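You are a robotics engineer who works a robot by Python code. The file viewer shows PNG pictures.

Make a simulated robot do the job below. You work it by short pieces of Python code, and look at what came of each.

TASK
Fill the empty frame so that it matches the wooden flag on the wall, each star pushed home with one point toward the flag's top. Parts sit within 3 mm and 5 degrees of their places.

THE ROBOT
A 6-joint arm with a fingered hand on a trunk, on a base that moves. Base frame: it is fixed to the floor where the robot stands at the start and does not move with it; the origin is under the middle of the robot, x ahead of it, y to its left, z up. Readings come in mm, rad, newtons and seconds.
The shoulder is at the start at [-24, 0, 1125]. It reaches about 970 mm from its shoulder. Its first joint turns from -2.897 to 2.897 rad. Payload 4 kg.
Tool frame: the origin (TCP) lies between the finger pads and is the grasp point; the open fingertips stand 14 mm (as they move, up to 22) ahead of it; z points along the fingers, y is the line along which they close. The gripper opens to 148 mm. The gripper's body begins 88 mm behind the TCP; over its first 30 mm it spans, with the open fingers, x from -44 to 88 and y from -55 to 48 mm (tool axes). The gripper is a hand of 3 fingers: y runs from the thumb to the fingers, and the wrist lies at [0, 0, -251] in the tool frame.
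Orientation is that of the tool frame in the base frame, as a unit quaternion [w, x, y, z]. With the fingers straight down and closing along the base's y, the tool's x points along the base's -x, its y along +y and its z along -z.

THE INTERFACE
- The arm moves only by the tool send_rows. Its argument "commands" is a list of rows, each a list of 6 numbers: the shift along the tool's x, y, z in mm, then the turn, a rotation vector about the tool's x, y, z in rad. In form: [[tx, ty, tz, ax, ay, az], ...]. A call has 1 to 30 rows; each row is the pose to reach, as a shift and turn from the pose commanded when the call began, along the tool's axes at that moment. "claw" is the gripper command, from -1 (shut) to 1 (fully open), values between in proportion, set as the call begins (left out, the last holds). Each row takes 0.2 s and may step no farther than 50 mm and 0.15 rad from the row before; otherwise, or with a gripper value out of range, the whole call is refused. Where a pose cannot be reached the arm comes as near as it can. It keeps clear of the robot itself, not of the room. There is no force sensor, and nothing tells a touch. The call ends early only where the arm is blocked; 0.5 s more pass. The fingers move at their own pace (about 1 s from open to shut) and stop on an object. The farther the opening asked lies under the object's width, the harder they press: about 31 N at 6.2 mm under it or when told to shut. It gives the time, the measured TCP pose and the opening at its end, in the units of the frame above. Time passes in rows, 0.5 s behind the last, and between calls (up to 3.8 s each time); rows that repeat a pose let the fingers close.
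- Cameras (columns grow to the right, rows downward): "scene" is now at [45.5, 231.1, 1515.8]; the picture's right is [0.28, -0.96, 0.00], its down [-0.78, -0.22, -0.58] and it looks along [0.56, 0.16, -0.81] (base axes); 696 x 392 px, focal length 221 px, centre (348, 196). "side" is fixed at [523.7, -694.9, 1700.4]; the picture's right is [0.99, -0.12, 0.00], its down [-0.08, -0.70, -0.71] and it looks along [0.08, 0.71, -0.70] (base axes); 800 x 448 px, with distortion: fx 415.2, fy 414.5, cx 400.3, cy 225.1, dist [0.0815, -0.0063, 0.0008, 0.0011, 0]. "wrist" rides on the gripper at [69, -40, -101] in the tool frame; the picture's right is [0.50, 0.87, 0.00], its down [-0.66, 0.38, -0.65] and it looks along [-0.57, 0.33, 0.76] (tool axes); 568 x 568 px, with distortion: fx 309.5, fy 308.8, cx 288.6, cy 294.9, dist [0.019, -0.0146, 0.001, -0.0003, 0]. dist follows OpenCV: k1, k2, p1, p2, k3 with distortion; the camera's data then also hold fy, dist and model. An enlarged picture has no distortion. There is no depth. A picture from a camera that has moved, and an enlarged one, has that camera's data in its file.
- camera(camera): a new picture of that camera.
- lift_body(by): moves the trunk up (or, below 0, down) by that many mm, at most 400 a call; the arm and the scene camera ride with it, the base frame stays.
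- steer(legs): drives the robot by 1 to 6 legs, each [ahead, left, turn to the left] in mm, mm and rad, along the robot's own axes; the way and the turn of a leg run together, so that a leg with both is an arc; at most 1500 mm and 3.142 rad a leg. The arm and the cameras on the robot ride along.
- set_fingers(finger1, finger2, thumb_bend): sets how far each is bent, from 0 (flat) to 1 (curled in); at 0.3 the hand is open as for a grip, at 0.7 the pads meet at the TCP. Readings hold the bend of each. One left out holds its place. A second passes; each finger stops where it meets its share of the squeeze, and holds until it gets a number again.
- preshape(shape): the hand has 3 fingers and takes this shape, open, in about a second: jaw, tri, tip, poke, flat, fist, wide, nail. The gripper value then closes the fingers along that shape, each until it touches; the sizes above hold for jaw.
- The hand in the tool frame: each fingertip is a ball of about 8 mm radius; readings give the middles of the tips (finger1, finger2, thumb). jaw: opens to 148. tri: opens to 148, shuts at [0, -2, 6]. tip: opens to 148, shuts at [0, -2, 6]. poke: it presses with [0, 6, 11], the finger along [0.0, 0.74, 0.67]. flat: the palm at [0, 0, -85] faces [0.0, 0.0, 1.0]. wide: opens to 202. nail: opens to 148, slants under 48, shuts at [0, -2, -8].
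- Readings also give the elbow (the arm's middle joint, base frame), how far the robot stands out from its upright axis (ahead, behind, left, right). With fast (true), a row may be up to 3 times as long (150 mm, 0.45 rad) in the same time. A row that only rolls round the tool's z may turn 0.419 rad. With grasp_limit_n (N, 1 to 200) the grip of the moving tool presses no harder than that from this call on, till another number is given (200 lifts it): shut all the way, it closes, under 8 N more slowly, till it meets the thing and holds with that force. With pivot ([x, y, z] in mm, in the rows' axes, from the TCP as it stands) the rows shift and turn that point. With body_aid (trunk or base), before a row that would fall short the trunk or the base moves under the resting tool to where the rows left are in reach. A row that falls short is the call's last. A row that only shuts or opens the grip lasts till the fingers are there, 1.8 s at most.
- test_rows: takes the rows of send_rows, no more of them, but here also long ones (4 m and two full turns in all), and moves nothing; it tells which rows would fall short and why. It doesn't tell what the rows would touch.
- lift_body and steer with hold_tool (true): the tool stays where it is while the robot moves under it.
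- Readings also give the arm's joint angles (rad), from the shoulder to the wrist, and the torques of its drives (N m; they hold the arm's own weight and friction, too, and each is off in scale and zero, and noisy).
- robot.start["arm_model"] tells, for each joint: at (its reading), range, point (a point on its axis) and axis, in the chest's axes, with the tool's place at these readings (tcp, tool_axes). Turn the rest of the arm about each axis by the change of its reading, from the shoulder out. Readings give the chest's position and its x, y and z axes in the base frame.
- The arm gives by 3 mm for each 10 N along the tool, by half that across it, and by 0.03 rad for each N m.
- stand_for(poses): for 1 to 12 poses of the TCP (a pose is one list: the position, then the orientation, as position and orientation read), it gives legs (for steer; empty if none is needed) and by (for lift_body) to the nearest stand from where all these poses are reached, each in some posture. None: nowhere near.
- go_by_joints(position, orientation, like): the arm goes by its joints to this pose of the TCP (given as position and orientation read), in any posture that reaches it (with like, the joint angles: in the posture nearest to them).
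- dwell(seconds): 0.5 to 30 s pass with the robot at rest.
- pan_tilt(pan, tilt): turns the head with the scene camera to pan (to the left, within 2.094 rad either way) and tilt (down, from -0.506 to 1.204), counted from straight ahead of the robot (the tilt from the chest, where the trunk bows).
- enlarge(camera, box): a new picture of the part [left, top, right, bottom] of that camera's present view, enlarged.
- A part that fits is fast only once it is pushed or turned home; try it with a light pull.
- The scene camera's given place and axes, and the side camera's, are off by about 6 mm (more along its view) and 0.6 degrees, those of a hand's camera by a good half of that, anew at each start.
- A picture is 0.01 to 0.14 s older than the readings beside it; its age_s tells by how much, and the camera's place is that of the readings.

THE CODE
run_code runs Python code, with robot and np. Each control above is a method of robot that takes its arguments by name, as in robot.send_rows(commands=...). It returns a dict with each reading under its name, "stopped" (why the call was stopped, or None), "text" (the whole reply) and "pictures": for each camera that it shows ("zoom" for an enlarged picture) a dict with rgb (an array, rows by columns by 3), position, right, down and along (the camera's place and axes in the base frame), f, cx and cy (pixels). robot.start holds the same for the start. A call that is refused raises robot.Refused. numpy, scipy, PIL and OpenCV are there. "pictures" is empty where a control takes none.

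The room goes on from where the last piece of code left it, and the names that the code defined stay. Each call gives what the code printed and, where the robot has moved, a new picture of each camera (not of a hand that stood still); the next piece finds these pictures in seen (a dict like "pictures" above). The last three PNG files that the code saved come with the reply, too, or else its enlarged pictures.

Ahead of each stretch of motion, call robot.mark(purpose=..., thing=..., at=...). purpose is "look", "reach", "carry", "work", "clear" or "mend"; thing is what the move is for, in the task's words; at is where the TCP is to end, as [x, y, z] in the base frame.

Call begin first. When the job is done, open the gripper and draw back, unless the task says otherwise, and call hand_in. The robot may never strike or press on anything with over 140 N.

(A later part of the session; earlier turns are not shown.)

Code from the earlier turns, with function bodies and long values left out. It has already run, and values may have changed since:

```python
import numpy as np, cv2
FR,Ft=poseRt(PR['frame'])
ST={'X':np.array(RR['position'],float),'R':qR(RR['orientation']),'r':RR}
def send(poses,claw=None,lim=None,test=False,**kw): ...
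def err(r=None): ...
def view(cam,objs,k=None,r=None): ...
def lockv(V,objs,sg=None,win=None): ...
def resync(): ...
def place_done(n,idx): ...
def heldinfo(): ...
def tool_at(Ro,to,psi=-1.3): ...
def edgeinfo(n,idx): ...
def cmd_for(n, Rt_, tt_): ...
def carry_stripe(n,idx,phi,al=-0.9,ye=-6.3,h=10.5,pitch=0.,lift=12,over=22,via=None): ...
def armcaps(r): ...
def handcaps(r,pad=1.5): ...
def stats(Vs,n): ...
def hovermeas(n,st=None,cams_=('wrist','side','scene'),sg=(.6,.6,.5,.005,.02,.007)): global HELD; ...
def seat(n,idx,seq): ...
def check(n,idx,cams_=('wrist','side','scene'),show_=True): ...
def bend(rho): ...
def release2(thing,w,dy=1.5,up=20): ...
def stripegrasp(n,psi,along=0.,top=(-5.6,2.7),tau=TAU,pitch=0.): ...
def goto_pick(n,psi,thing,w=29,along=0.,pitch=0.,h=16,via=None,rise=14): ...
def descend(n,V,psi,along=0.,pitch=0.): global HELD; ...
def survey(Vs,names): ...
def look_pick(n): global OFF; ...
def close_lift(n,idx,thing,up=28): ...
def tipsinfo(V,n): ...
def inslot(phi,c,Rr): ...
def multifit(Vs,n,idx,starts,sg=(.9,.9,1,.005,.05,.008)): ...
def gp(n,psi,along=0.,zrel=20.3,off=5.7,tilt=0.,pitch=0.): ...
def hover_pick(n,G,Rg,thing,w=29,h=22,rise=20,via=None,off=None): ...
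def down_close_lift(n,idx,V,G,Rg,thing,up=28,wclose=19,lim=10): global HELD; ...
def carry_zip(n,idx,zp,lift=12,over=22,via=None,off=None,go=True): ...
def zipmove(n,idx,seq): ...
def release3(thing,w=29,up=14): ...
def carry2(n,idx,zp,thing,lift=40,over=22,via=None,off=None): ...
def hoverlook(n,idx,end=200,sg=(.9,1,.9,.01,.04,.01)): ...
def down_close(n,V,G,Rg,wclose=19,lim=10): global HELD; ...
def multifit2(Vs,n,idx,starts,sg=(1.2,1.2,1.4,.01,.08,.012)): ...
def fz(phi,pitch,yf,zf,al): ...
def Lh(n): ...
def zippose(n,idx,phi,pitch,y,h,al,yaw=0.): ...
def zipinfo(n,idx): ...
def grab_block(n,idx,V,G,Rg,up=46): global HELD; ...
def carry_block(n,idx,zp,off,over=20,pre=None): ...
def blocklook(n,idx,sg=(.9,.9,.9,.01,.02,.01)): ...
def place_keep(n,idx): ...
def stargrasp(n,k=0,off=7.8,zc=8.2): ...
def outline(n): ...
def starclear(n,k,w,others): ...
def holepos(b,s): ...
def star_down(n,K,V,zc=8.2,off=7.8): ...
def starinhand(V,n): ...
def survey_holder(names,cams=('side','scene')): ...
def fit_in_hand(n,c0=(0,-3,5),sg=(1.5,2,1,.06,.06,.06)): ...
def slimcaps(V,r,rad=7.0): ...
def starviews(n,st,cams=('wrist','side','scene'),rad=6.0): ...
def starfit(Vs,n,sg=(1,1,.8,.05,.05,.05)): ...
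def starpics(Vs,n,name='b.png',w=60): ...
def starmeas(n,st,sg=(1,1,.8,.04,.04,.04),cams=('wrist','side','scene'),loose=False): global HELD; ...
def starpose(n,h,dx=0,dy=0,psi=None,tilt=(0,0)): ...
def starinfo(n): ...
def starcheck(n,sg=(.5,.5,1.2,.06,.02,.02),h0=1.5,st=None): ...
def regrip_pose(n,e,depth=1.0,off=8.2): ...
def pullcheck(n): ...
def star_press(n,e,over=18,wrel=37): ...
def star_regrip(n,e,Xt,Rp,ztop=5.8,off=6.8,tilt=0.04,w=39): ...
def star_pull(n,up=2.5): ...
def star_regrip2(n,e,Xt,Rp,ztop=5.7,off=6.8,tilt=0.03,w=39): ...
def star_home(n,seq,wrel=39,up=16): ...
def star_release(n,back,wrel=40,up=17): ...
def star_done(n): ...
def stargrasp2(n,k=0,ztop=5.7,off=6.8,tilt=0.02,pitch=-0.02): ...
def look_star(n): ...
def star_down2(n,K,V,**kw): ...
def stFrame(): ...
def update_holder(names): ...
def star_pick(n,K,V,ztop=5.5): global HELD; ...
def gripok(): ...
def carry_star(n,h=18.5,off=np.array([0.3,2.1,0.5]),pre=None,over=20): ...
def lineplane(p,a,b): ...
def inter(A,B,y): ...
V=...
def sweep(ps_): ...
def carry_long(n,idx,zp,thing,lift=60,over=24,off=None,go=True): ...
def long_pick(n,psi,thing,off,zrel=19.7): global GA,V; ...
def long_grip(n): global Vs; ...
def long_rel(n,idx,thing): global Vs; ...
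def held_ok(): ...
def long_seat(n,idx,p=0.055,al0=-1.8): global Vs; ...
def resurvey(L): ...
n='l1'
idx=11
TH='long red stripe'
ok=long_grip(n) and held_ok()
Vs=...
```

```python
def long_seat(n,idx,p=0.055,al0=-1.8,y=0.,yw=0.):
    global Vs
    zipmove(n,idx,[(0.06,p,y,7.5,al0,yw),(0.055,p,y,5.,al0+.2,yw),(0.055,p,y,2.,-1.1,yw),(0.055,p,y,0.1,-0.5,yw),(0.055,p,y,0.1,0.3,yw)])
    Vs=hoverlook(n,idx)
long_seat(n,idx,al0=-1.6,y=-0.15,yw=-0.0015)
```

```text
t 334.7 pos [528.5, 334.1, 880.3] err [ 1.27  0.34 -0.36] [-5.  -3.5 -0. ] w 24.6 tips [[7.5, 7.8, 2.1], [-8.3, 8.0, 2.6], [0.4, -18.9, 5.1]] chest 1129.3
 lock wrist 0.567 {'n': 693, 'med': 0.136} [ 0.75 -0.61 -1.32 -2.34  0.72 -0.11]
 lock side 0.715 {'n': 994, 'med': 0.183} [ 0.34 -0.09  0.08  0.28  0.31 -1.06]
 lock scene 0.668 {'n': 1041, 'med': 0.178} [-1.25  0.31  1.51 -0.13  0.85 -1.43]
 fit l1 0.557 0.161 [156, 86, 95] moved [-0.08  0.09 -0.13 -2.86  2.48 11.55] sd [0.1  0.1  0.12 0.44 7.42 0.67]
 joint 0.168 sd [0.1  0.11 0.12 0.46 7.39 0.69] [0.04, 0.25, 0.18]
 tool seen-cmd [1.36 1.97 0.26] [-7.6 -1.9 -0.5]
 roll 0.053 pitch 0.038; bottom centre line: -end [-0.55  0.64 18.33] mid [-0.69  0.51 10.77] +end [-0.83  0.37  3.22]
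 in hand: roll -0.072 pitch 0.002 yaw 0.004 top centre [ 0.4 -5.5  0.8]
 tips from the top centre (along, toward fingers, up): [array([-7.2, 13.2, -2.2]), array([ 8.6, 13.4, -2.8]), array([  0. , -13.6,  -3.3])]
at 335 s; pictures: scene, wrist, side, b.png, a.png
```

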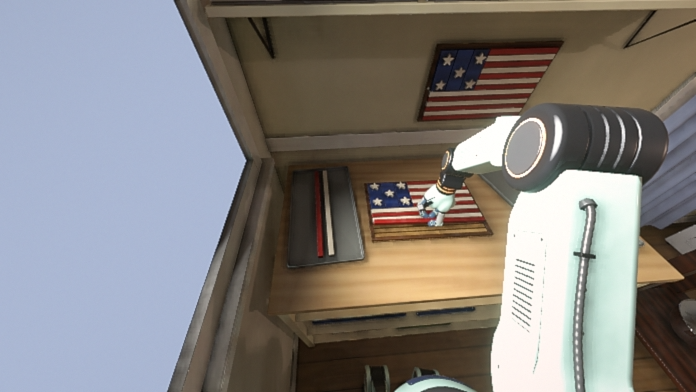

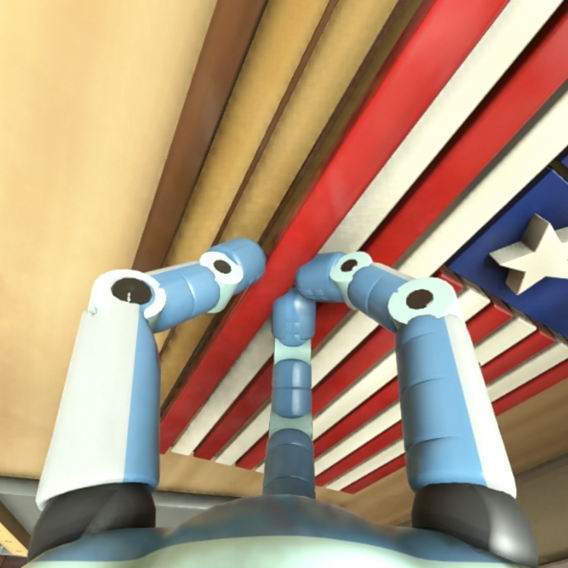

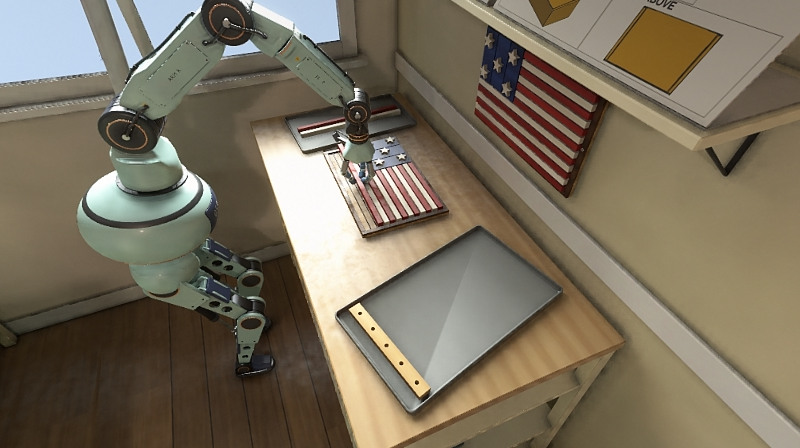

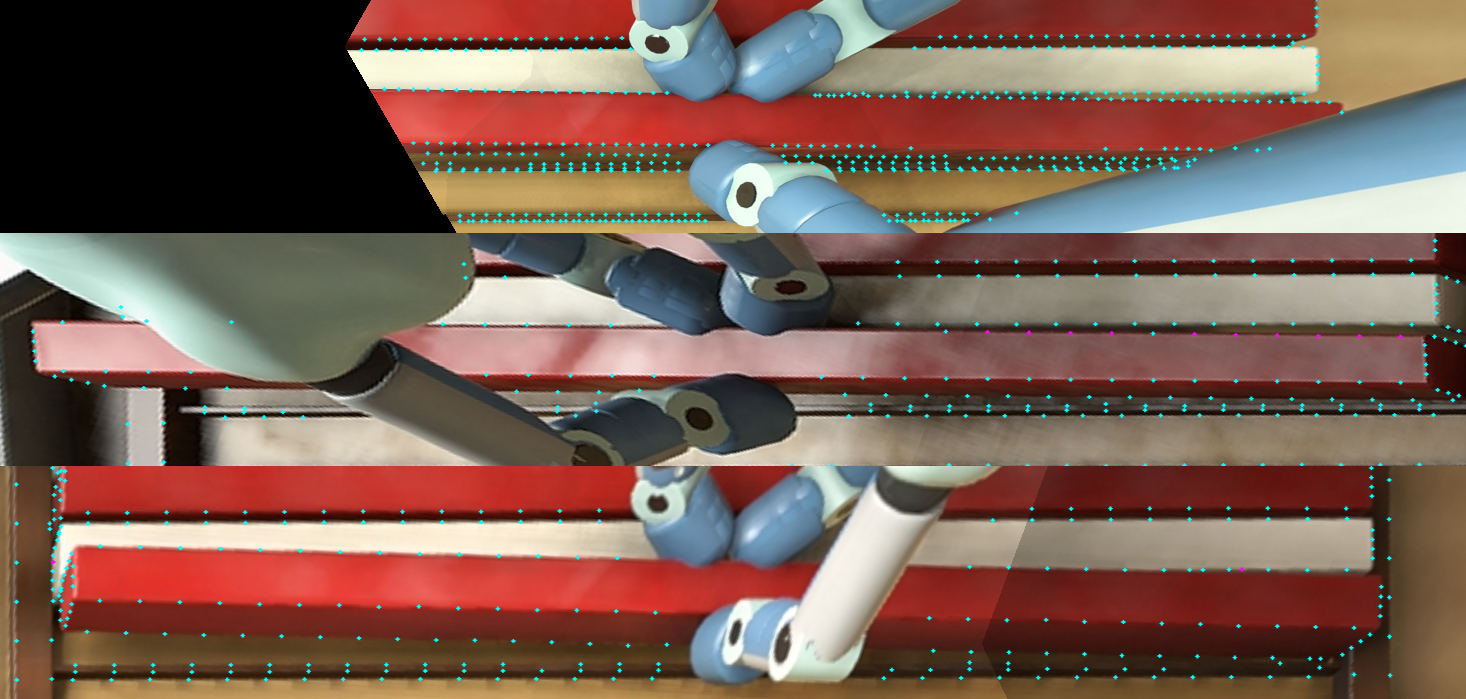

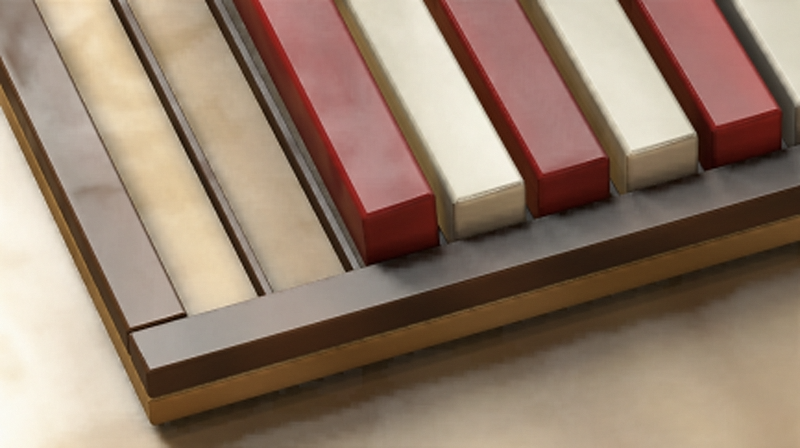

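```python
zipmove(n,idx,[(0.055,0.043,-0.3,2.4,-0.6),(0.055,0.053,-0.25,0.4,0.1)])
Vs=hoverlook(n,idx)
```

```text
t 335.5 pos [527.1, 333.5, 882.1] err [0.27 1.26 1.25] [ 1.3  3.1 -3.5] w 24.5 tips [[7.5, 7.8, 2.1], [-8.3, 8.0, 2.6], [0.4, -18.9, 5.1]] chest 1129.3
 lock wrist 0.558 {'n': 698, 'med': 0.135} [ 1.01 -1.6  -0.89 -2.02  0.59 -1.46]
 lock side 0.715 {'n': 999, 'med': 0.187} [ 0.33 -0.09  0.07  0.28  0.31 -1.01]
 lock scene 0.665 {'n': 1037, 'med': 0.187} [-1.36  0.23  1.49 -0.13  0.85 -1.43]
 fit l1 0.552 0.105 [162, 76, 93] moved [-0.07  0.32 -0.01  7.28  0.97  8.45] sd [0.09 0.1  0.11 0.43 7.15 0.65]
 joint 0.167 sd [0.09 0.11 0.12 0.46 7.14 0.68] [0.05, 0.39, 0.18]
 tool seen-cmd [0.69 1.86 0.38] [-2.2  0.3 -2.1]
 roll 0.052 pitch 0.050; bottom centre line: -end [ 0.1  -1.94 21.04] mid [-0.15 -0.89 11.02] +end [-0.4   0.15  1.01]
 in hand: roll -0.070 pitch 0.011 yaw -0.003 top centre [ 0.8 -5.5  0.9]
 tips from the top centre (along, toward fingers, up): [array([-6.6, 13.2, -2.1]), array([ 9.2, 13.3, -2.8]), array([  0.4, -13.7,  -3.3])]
at 336 s; pictures: scene, wrist, side, b.png, a.png
```

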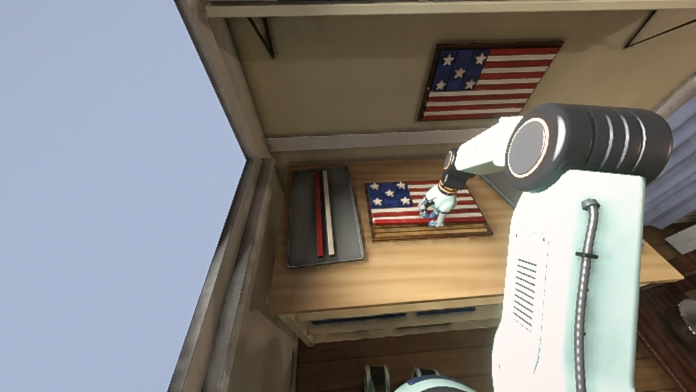

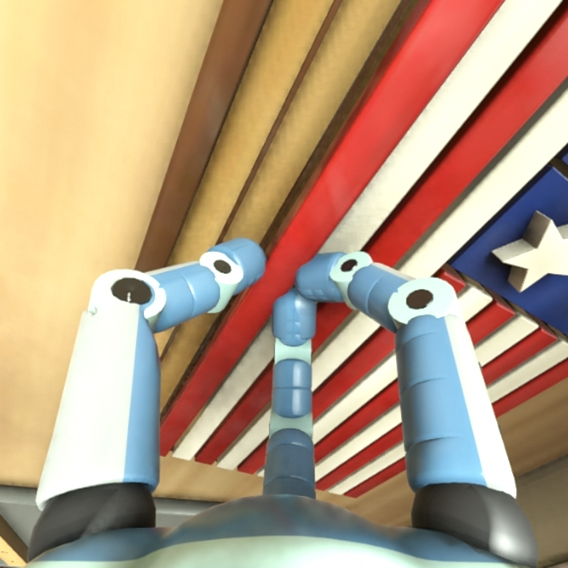

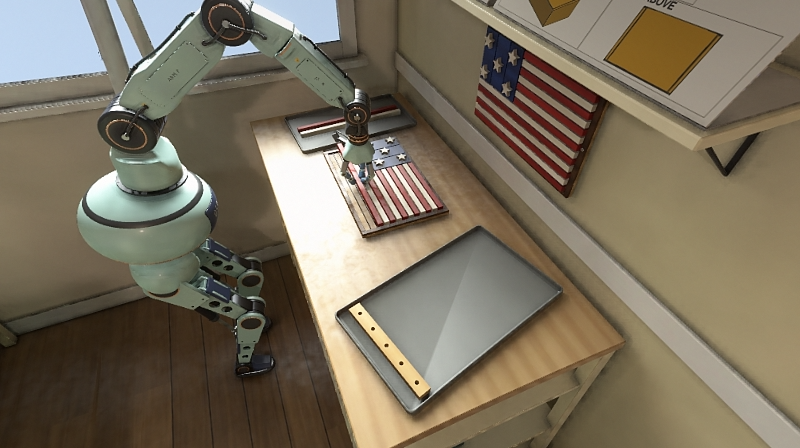

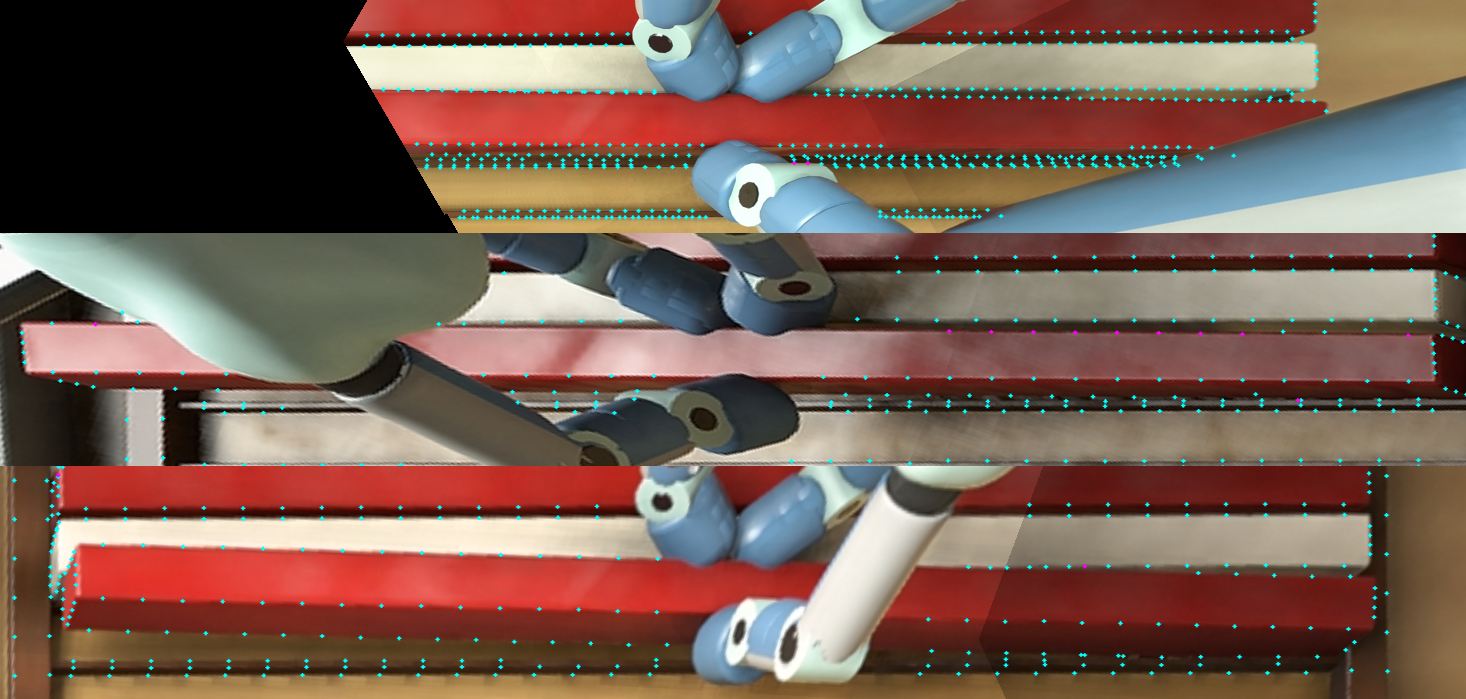

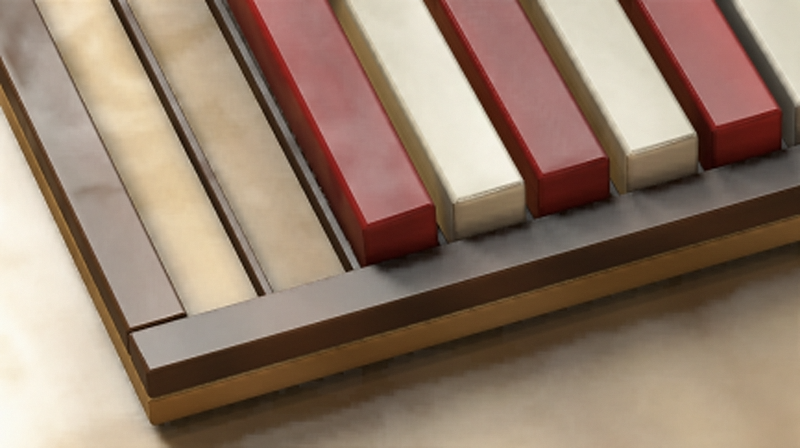

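```python
ph,c,Rr=zipinfo(n,idx)
X1=ST['X']+FR@[0,0.95,0]; send([(X1,ST['R'])]); err()
Vs=hoverlook(n,idx); ph,c,Rr=zipinfo(n,idx)
if abs(c[1]-0.2)<0.75 and (c+Rr@[200,0,0])[2]<2.5: long_rel(n,idx,TH)
```

```text
roll 0.052 pitch 0.050; bottom centre line: -end [ 0.1  -1.94 21.04] mid [-0.15 -0.89 11.02] +end [-0.4   0.15  1.01]
t 335.9 pos [527.4, 333.5, 880.1] err [-0.35  1.   -0.75] [ 1.3  3.1 -3.5] w 24.5 tips [[7.5, 7.8, 2.1], [-8.3, 8.0, 2.6], [0.4, -18.9, 5.1]] chest 1129.3
 lock wrist 0.574 {'n': 711, 'med': 0.133} [ 0.41  0.14 -0.82 -3.01 -1.4  -0.98]
 lock side 0.716 {'n': 1002, 'med': 0.187} [ 0.34 -0.09  0.09  0.28  0.31 -1.04]
 lock scene 0.671 {'n': 1040, 'med': 0.186} [-1.35  0.38  1.49 -0.1   0.82 -1.41]
 fit l1 0.553 0.119 [162, 83, 92] moved [-0.03 -0.2   0.08 -3.88  4.3  -0.08] sd [0.09 0.1  0.12 0.44 7.27 0.66]
 joint 0.166 sd [0.09 0.11 0.12 0.46 7.25 0.69] [0.08, 0.26, 0.21]
 tool seen-cmd [0.61 1.98 0.19] [-2.8  0.6 -2.3]
 roll 0.048 pitch 0.049; bottom centre line: -end [ 0.13 -0.23 20.72] mid [-0.11 -0.05 10.85] +end [-0.36  0.14  0.98]
 in hand: roll -0.066 pitch 0.011 yaw 0.001 top centre [ 0.7 -5.4  0.9]
 tips from the top centre (along, toward fingers, up): [array([-6.8, 13.1, -2. ]), array([ 8.9, 13.3, -2.7]), array([  0.3, -13.7,  -3.4])]
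 roll 0.048 pitch 0.049; bottom centre line: -end [ 0.13 -0.23 20.72] mid [-0.11 -0.05 10.85] +end [-0.36  0.14  0.98]
t 337.6 pos [528.0, 332.0, 894.6] err [ 0.25 -0.5  -0.25] [ 1.8  0.3 -2. ] w 31.9 tips [[21.8, 11.9, 6.6], [-22.9, 12.6, 6.4], [-0.1, -25.2, 6.4]] chest 1129.3
 lock wrist 0.603 {'n': 762, 'med': 0.138} [ 0.72 -1.35 -0.53 -3.15 -0.76 -0.5 ]
 lock side 0.705 {'n': 999, 'med': 0.19} [ 0.35 -0.1   0.09  0.28  0.3  -1.05]
 lock scene 0.66 {'n': 1070, 'med': 0.187} [-1.19  0.33  1.58 -0.13  0.7  -1.36]
 fit l1 0.608 0.129 [98, 66, 73] moved [-0.2   0.12 -0.29 -1.27 11.65  1.21] sd [ 0.2   0.14  0.11  0.47 13.92  0.69]
 in slot axes: along,across,up [-0.17 -0.16 -0.29] roll,pitch,yaw mrad [-11.7  -1.2  -1.3]
at 338 s; pictures: scene, wrist, side, b.png, a.png
```

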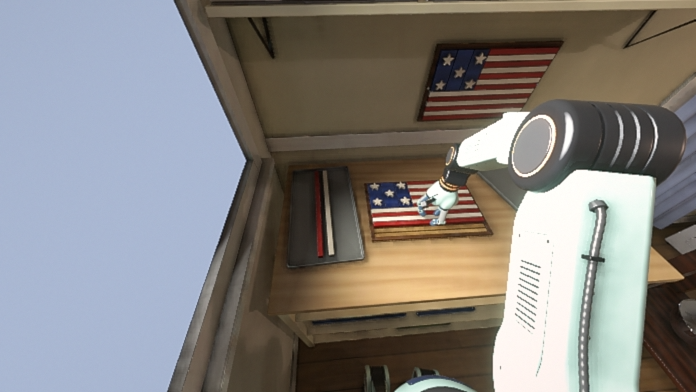

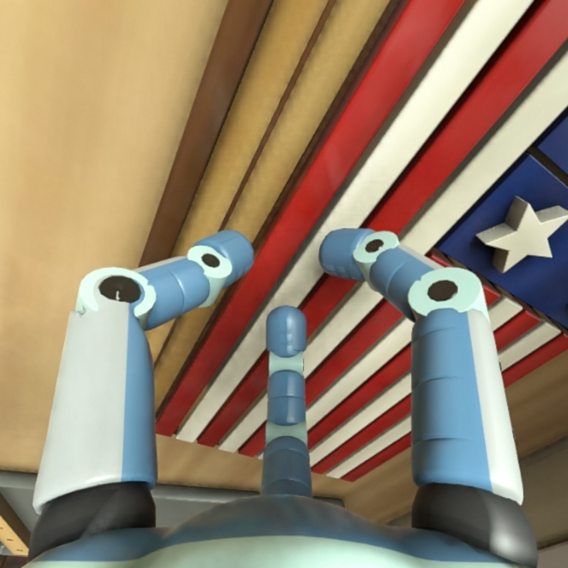

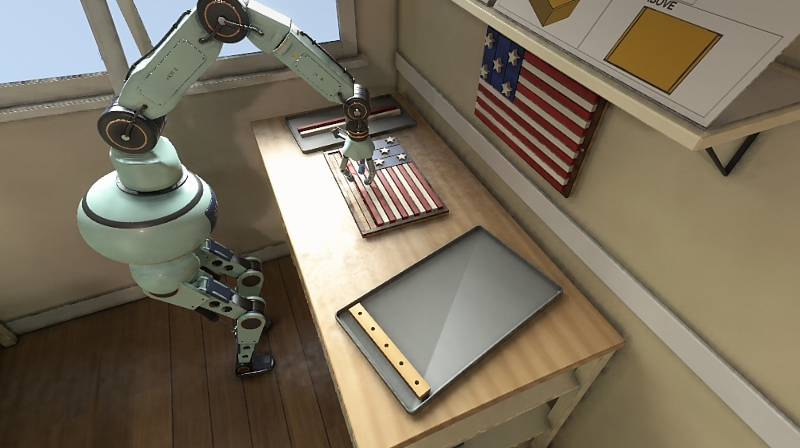

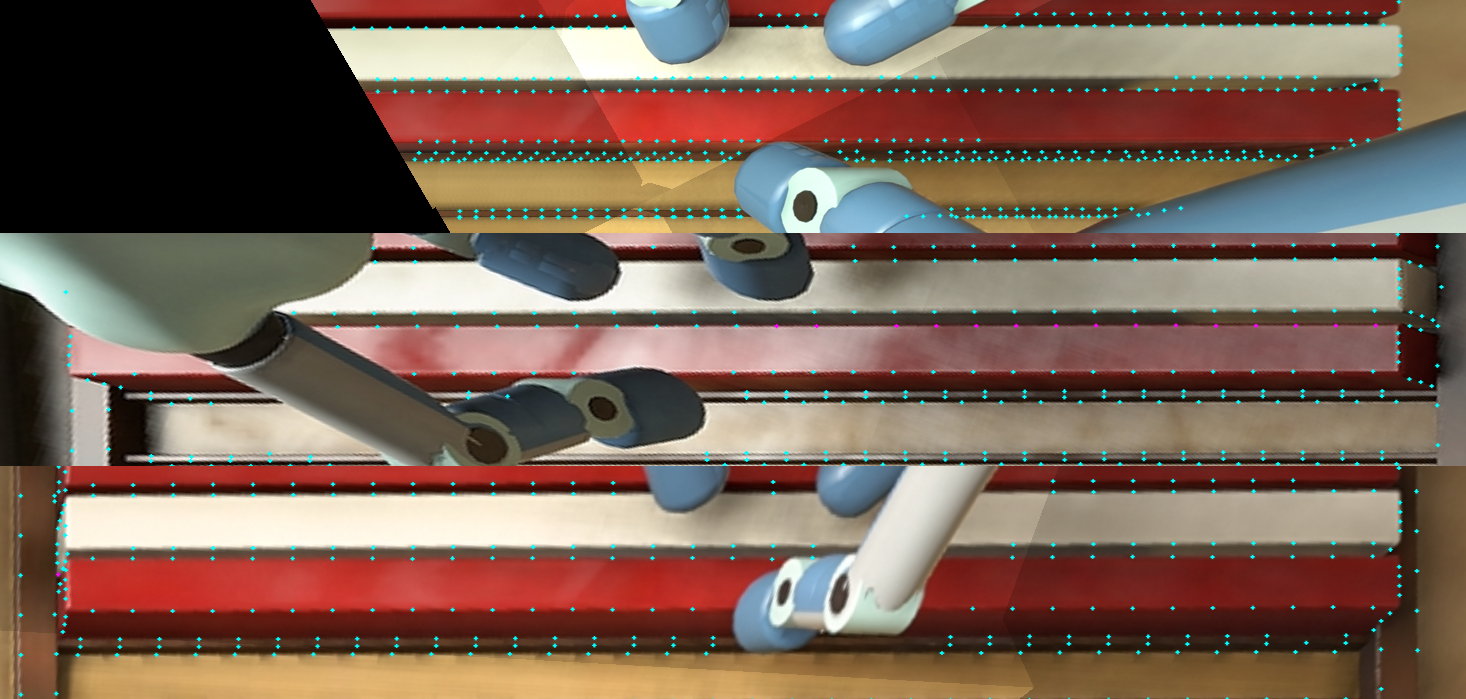

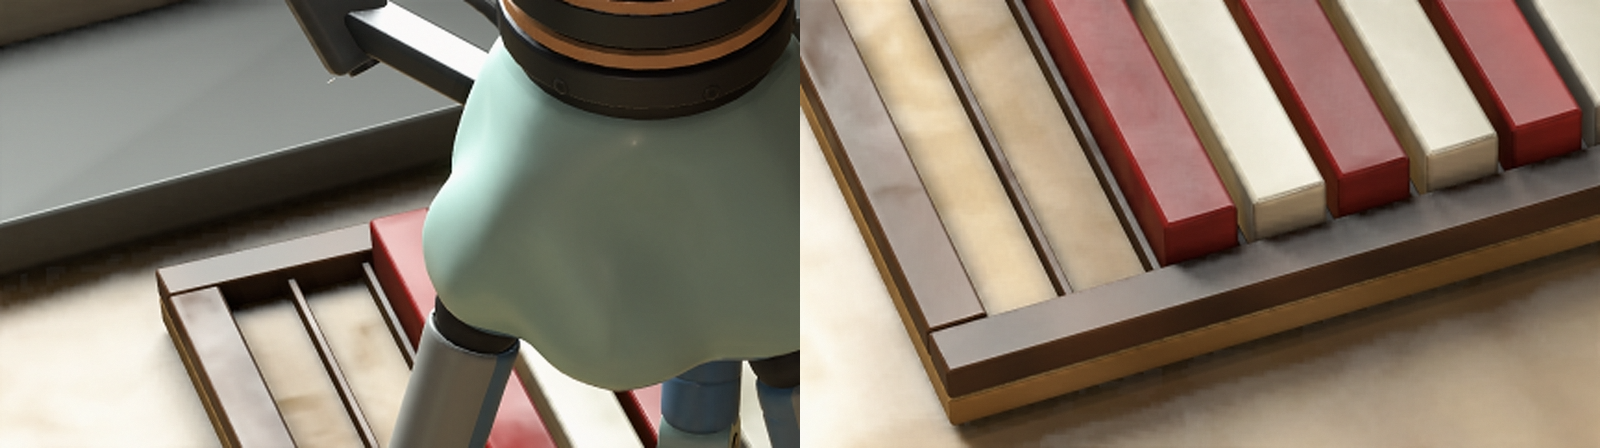

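```python
place_done(n,idx)
resurvey(['l2','l3'])
n='l3'; idx=12; TH='long white stripe'
long_pick(n,0.337,TH,[1.5,3.0,0])
```

```text
lock side 0.71 {'n': 1053, 'med': 0.204} [ 0.38 -0.07  0.05  0.34  0.26 -1.03]
 lock scene 0.67 {'n': 1133, 'med': 0.19} [-1.04  0.34  1.58 -0.13  0.54 -1.48]
l2 score 0.526 {'n': 142, 'med': 0.202} moved [-0.09   0.428  0.001]
l3 score 0.663 {'n': 151, 'med': 0.259} moved [-0.008  0.214  0.001]
[-369.8   18.4   13. ] 670
16 every row is in reach 667 lowest [893, 901, 901, 900, 900, 900, 899, 899, 898, 898, 898, 897, 896, 887, 878, 873]
t 341.2 pos [515.5, 714.0, 884.1] err [ 2.03  0.7  -2.41] [-2.3  1.6 -4.7] w 27.6 tips [[19.1, 10.5, 5.8], [-20.1, 11.3, 6.2], [-0.9, -22.8, 6.2]] chest 1129.3
 lock wrist 0.417 {'n': 104, 'med': 0.063} [ 1.17 -0.13  1.17 -0.6   0.52 -0.61]
 part score 0.687 moved [-0.15 -0.06 -0.77]
 tool seen-cmd [ 2.62  2.71 -1.56] [-1.7  2.2 -4.5]
at 341 s; pictures: scene, wrist, side, b.png
```

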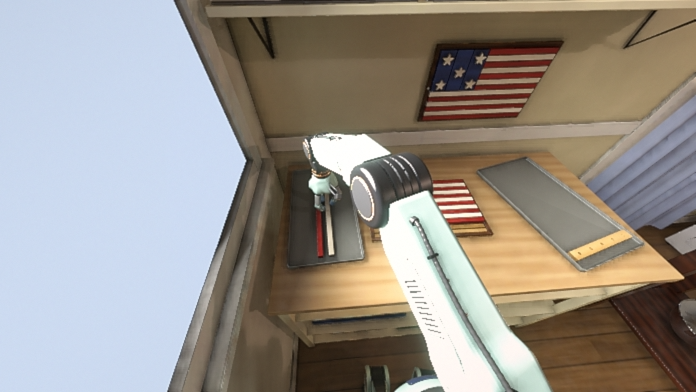

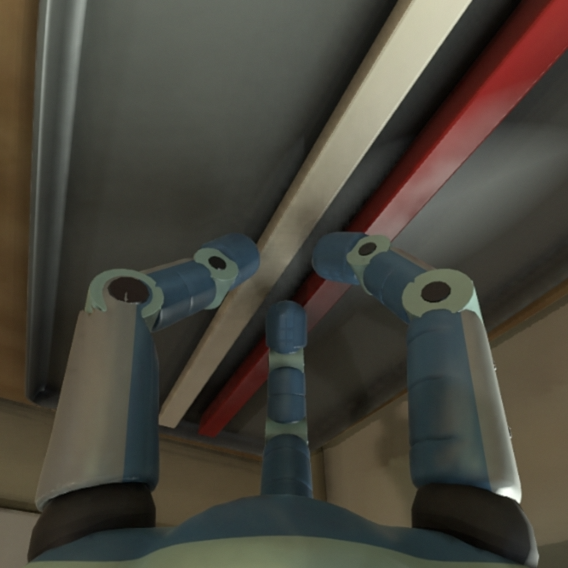

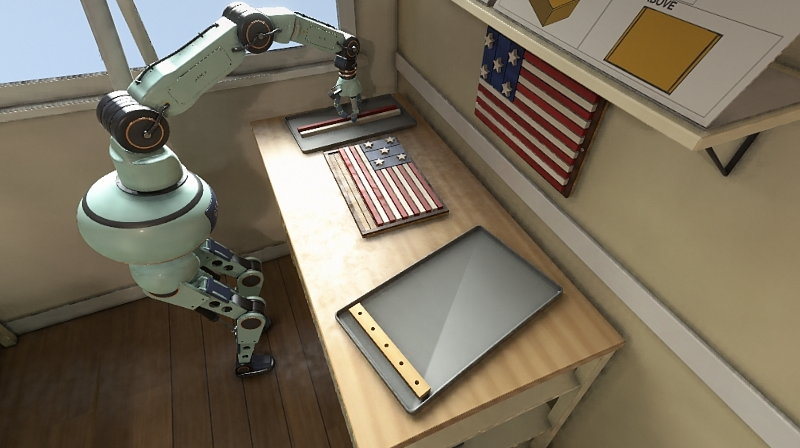

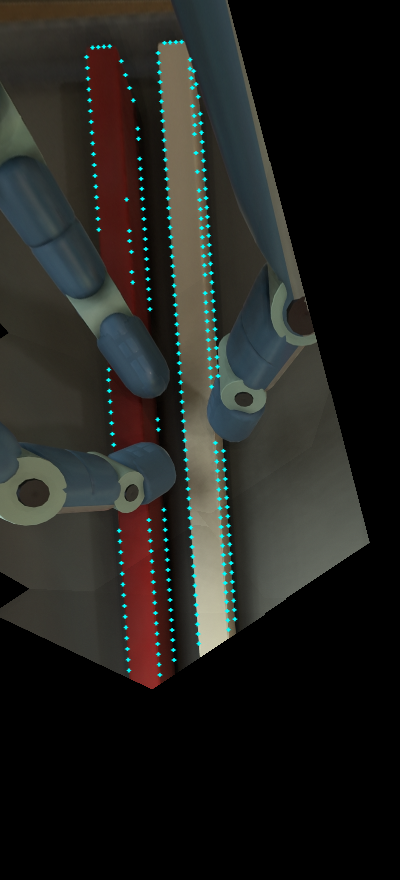

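```python
V['verr']=(np.array([2.2,2.8,-0.8]),V['verr'][1])
ok=long_grip(n) and held_ok(); print('ok',ok)
if ok and carry_long(n,idx,(0.06,0.055,-0.6,11,-2.8),TH,off=np.array([1.1,1.6,0]),lift=62,over=26):
    Vs=hoverlook(n,idx,sg=(1.2,1.2,1.2,.008,.04,.012))
```

```text
t 342.2 pos [512.9, 714.2, 864.5] err [ 0.28  0.75 -0.81] [-7.3  2.3  3.5] w 27.6 tips [[19.1, 10.5, 5.8], [-20.1, 11.3, 6.2], [-0.9, -22.8, 6.2]] chest 1129.3
t 343.5 pos [512.9, 714.1, 864.4] err [ 0.28  0.65 -0.91] [-5.7  4.6  3.5] w 22.0 tips [[10.1, 8.8, 3.0], [-10.0, 9.2, 3.1], [0.2, -18.4, 6.1]] chest 1129.3
 in hand: roll -0.060 pitch -0.000 yaw 0.000 top centre [ 0.3 -5.8  0.2]
 gap 27.4
 lock wrist 0.43 {'n': 123, 'med': 0.049} [ 0.47  0.16  0.54 -0.98  0.55 -0.97]
 lock side 0.712 {'n': 1267, 'med': 0.185} [ 0.41 -0.06  0.03  0.33  0.22 -0.97]
 lock scene 0.647 {'n': 466, 'med': 0.26} [-0.39  0.49  1.48  0.11  0.07 -1.31]
 fit l3 0.569 0.147 [170, 108, 47] moved [ 0.21  0.56  0.69 -8.55  2.53 -0.66] sd [0.11 0.1  0.13 0.51 7.06 0.88]
 joint 0.173 sd [0.11 0.14 0.15 0.69 7.45 0.91] [0.03, 0.15, 0.09]
 tool seen-cmd [ 3.38  3.45 -1.25] [-5.5  1.7  2.1]
 in hand: roll -0.068 pitch -0.001 yaw 0.007 top centre [ 1.4 -5.7 -1.1]
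 tips from the top centre (along, toward fingers, up): [array([-8.8, 14.2, -5. ]), array([11.3, 14.7, -5.2]), array([  1.3, -13.1,  -6.3])]
ok True
21 every row is in reach 525
 clear [-13, -4, 12, 34, 45, 44, 44, 24, 22, 20, 19, 20, 20, 24, 23, 21, 20, 18, 17, 8, 3] leftmost -383
t 348.2 pos [508.1, 328.5, 889.7] err [ 0.11 -0.8  -0.58] [-1.8 -1.2 -4.5] w 23.0 tips [[7.8, 8.5, 1.8], [-8.9, 8.8, 1.3], [-0.8, -18.9, 4.7]] chest 1129.3
 lock wrist 0.55 {'n': 604, 'med': 0.13} [ 0.88 -0.85 -1.66 -3.09 -0.85 -0.79]
 lock side 0.685 {'n': 993, 'med': 0.186} [ 0.34 -0.06  0.01  0.29  0.29 -1.03]
 lock scene 0.654 {'n': 1002, 'med': 0.206} [-0.87  0.06  1.37 -0.36  0.34 -1.39]
 fit l3 0.617 0.107 [175, 88, 85] moved [ 0.95 -1.7  -0.84 -0.9  16.68  8.94] sd [0.08 0.09 0.11 0.4  6.32 0.62]
 joint 0.169 sd [0.08 0.1  0.12 0.42 6.24 0.64] [0.08, 0.15, 0.09]
 tool seen-cmd [1.91 1.24 0.26] [-5.2 -1.5 -3.1]
 roll 0.074 pitch 0.058; bottom centre line: -end [ 0.41  1.21 33.01] mid [ 0.07  0.57 21.36] +end [-0.27 -0.07  9.72]
 in hand: roll -0.082 pitch -0.009 yaw 0.007 top centre [-0.8 -5.5 -0.3]
 tips from the top centre (along, toward fingers, up): [array([-8.6, 13.7, -3.3]), array([ 8.1, 14.2, -2.7]), array([  0.2, -13.8,  -3.8])]
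at 348 s; pictures: scene, wrist, side, b.png, a.png
```

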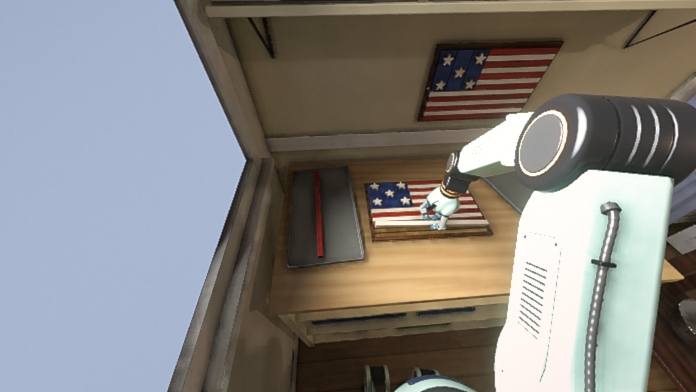

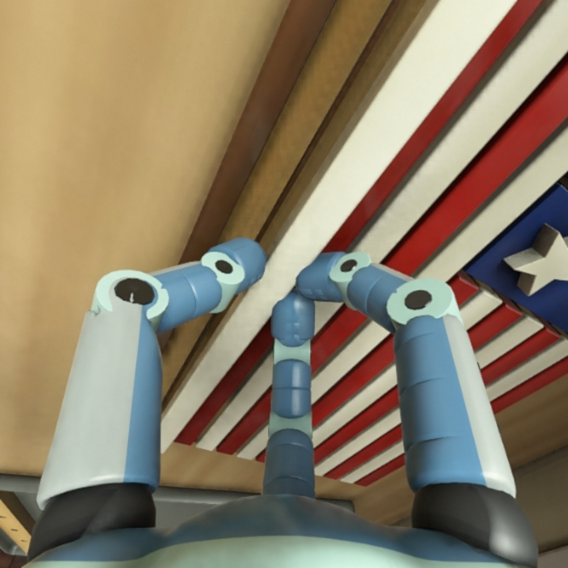

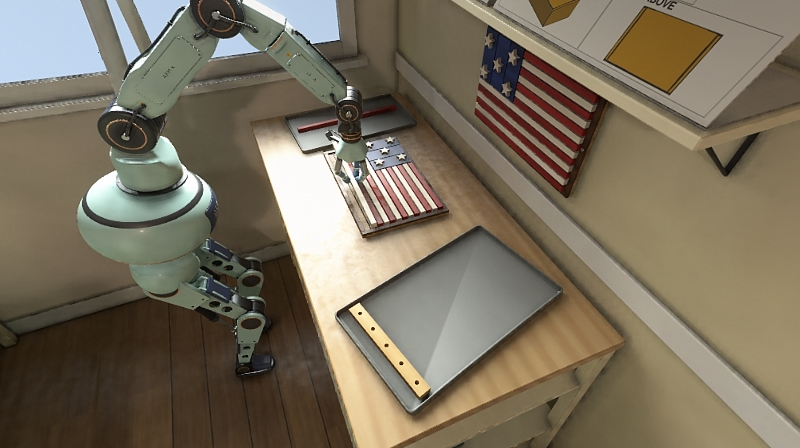

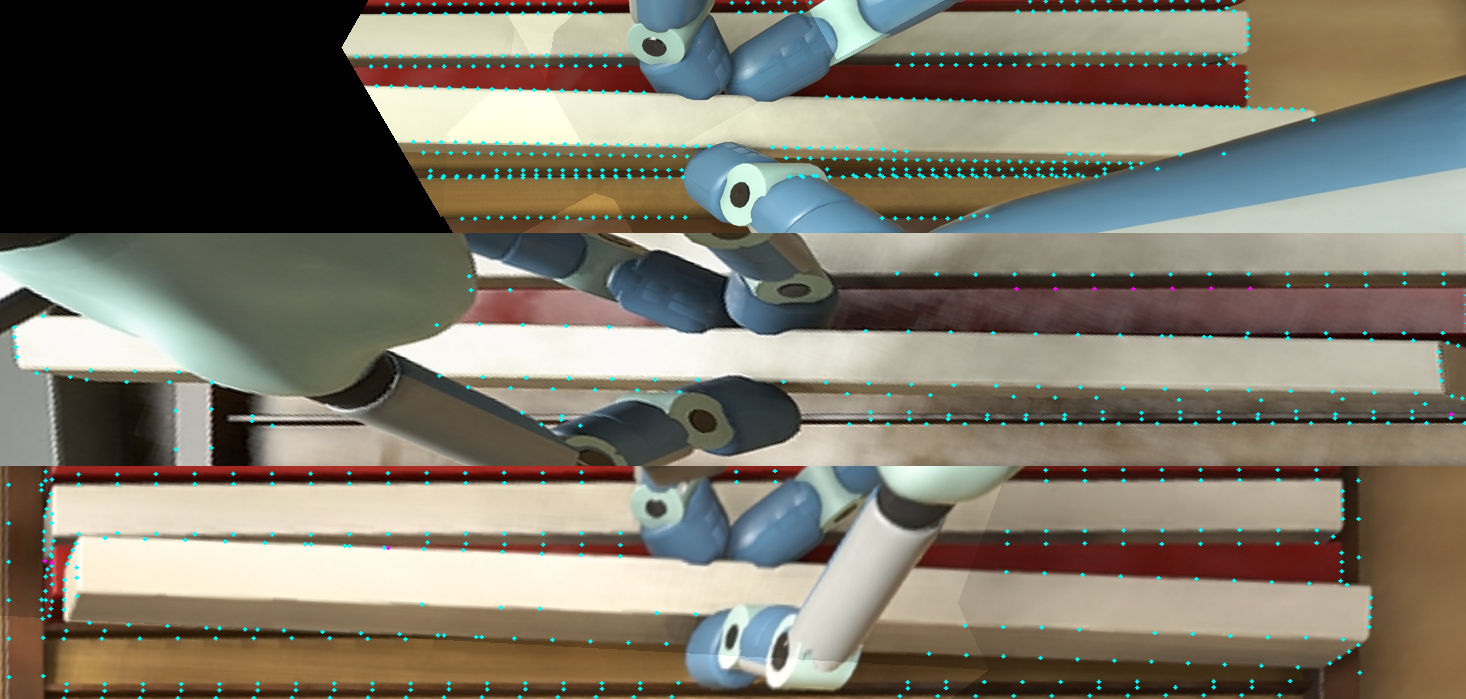

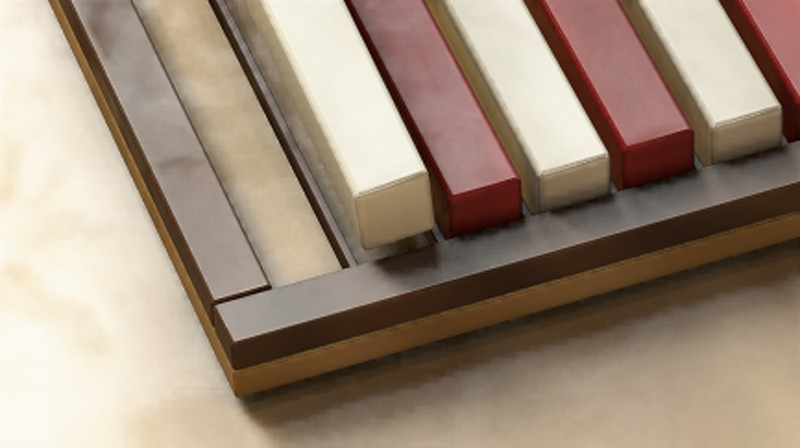

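```python
p=0.057;y=-0.3;yw=-0.0015
zipmove(n,idx,[(0.062,p,y,7.,-0.6,yw),(0.058,p,y,4.5,-0.6,yw),(0.055,p,y,2.,-0.4,yw),(0.055,p,y,0.1,0.,yw)])
Vs=hoverlook(n,idx)
```

```text
t 349.4 pos [507.6, 328.2, 880.1] err [-0.22 -0.82 -0.27] [ 3.7 -3.7 -1.3] w 23.0 tips [[7.8, 8.5, 1.8], [-8.9, 7.3, 2.6], [-0.8, -18.9, 4.7]] chest 1129.3
 lock wrist 0.521 {'n': 605, 'med': 0.121} [ 0.2  -0.57 -0.57 -1.91  0.13 -0.83]
 lock side 0.692 {'n': 1004, 'med': 0.189} [ 0.35 -0.07  0.    0.29  0.28 -1.05]
 lock scene 0.651 {'n': 995, 'med': 0.209} [-1.25  0.24  1.56 -0.21  0.76 -1.42]
 fit l3 0.649 0.15 [173, 80, 85] moved [-0.16  0.34  0.16 -0.99  4.51 -4.98] sd [0.08 0.09 0.13 0.42 6.41 0.78]
 joint 0.173 sd [0.09 0.11 0.15 0.45 6.38 0.81] [0.08, 0.19, 0.08]
 tool seen-cmd [1.41 1.29 0.68] [-1.5 -4.6  0. ]
 roll 0.061 pitch 0.055; bottom centre line: -end [ 0.05 -0.62 22.97] mid [-0.25 -0.43 12.05] +end [-0.54 -0.25  1.12]
 in hand: roll -0.084 pitch -0.004 yaw 0.008 top centre [-0.3 -5.6 -0.3]
 tips from the top centre (along, toward fingers, up): [array([-8.2, 13.8, -3.3]), array([ 8.5, 12.6, -4. ]), array([  0.6, -13.7,  -3.9])]
at 349 s; pictures: scene, wrist, side, b.png, a.png
```

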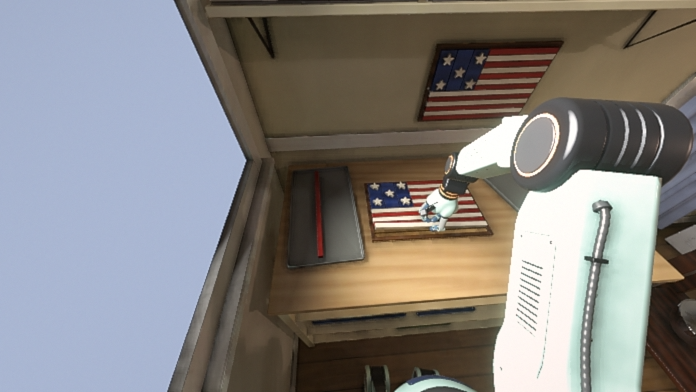

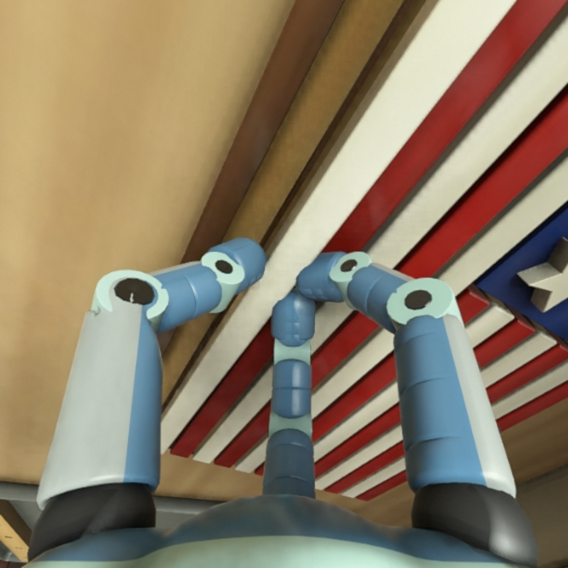

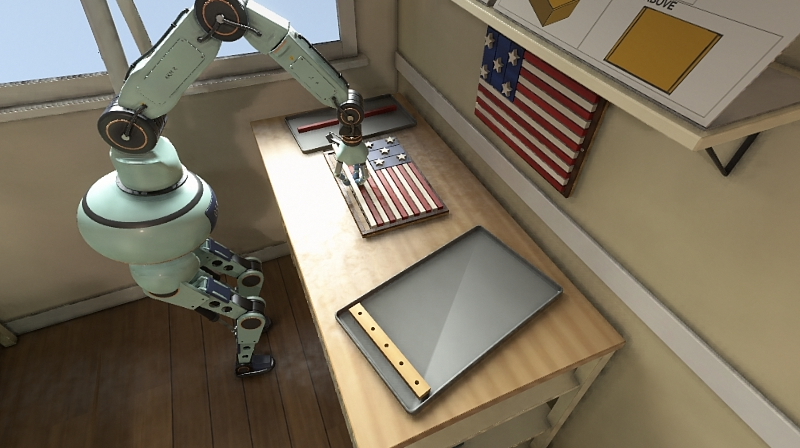

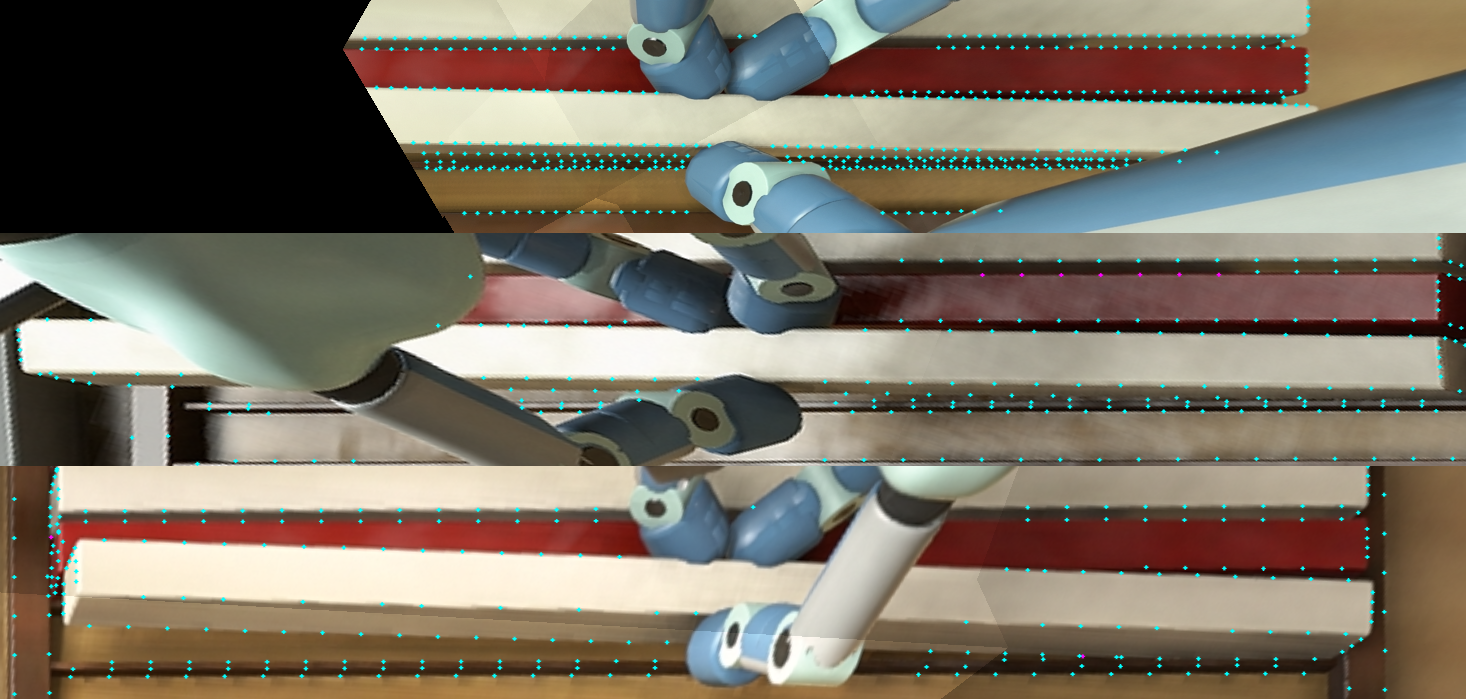

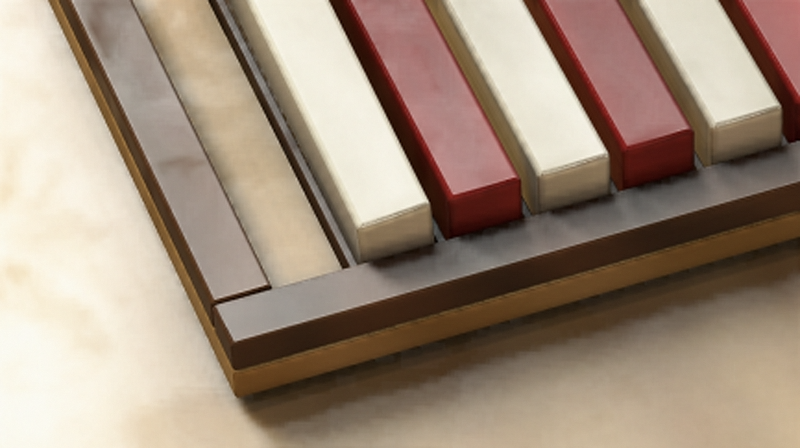

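```python
long_rel(n,idx,TH)
```

```text
t 351.2 pos [508.4, 328.5, 894.7] err [ 0.58 -0.52  0.33] [ 3.7 -3.7 -1.3] w 32.7 tips [[19.6, 12.0, 6.5], [-23.3, 12.2, 5.5], [0.3, -24.7, 5.6]] chest 1129.3
 lock wrist 0.57 {'n': 685, 'med': 0.13} [ 1.27 -1.86 -0.71 -2.76 -1.29 -0.57]
 lock side 0.683 {'n': 1018, 'med': 0.193} [ 0.36 -0.09  0.06  0.29  0.27 -1.01]
 lock scene 0.66 {'n': 1037, 'med': 0.208} [-0.99  0.18  1.41 -0.28  0.55 -1.4 ]
 fit l3 0.736 0.182 [143, 69, 62] moved [ 0.2   0.46  0.08 -1.17  8.01 -0.23] sd [0.09 0.12 0.12 0.41 7.37 0.69]
 in slot axes: along,across,up [-0.39  0.32  0.08] roll,pitch,yaw mrad [ 8.  -0.2 -1.2]
at 351 s; pictures: scene, wrist, side, b.png, a.png
```

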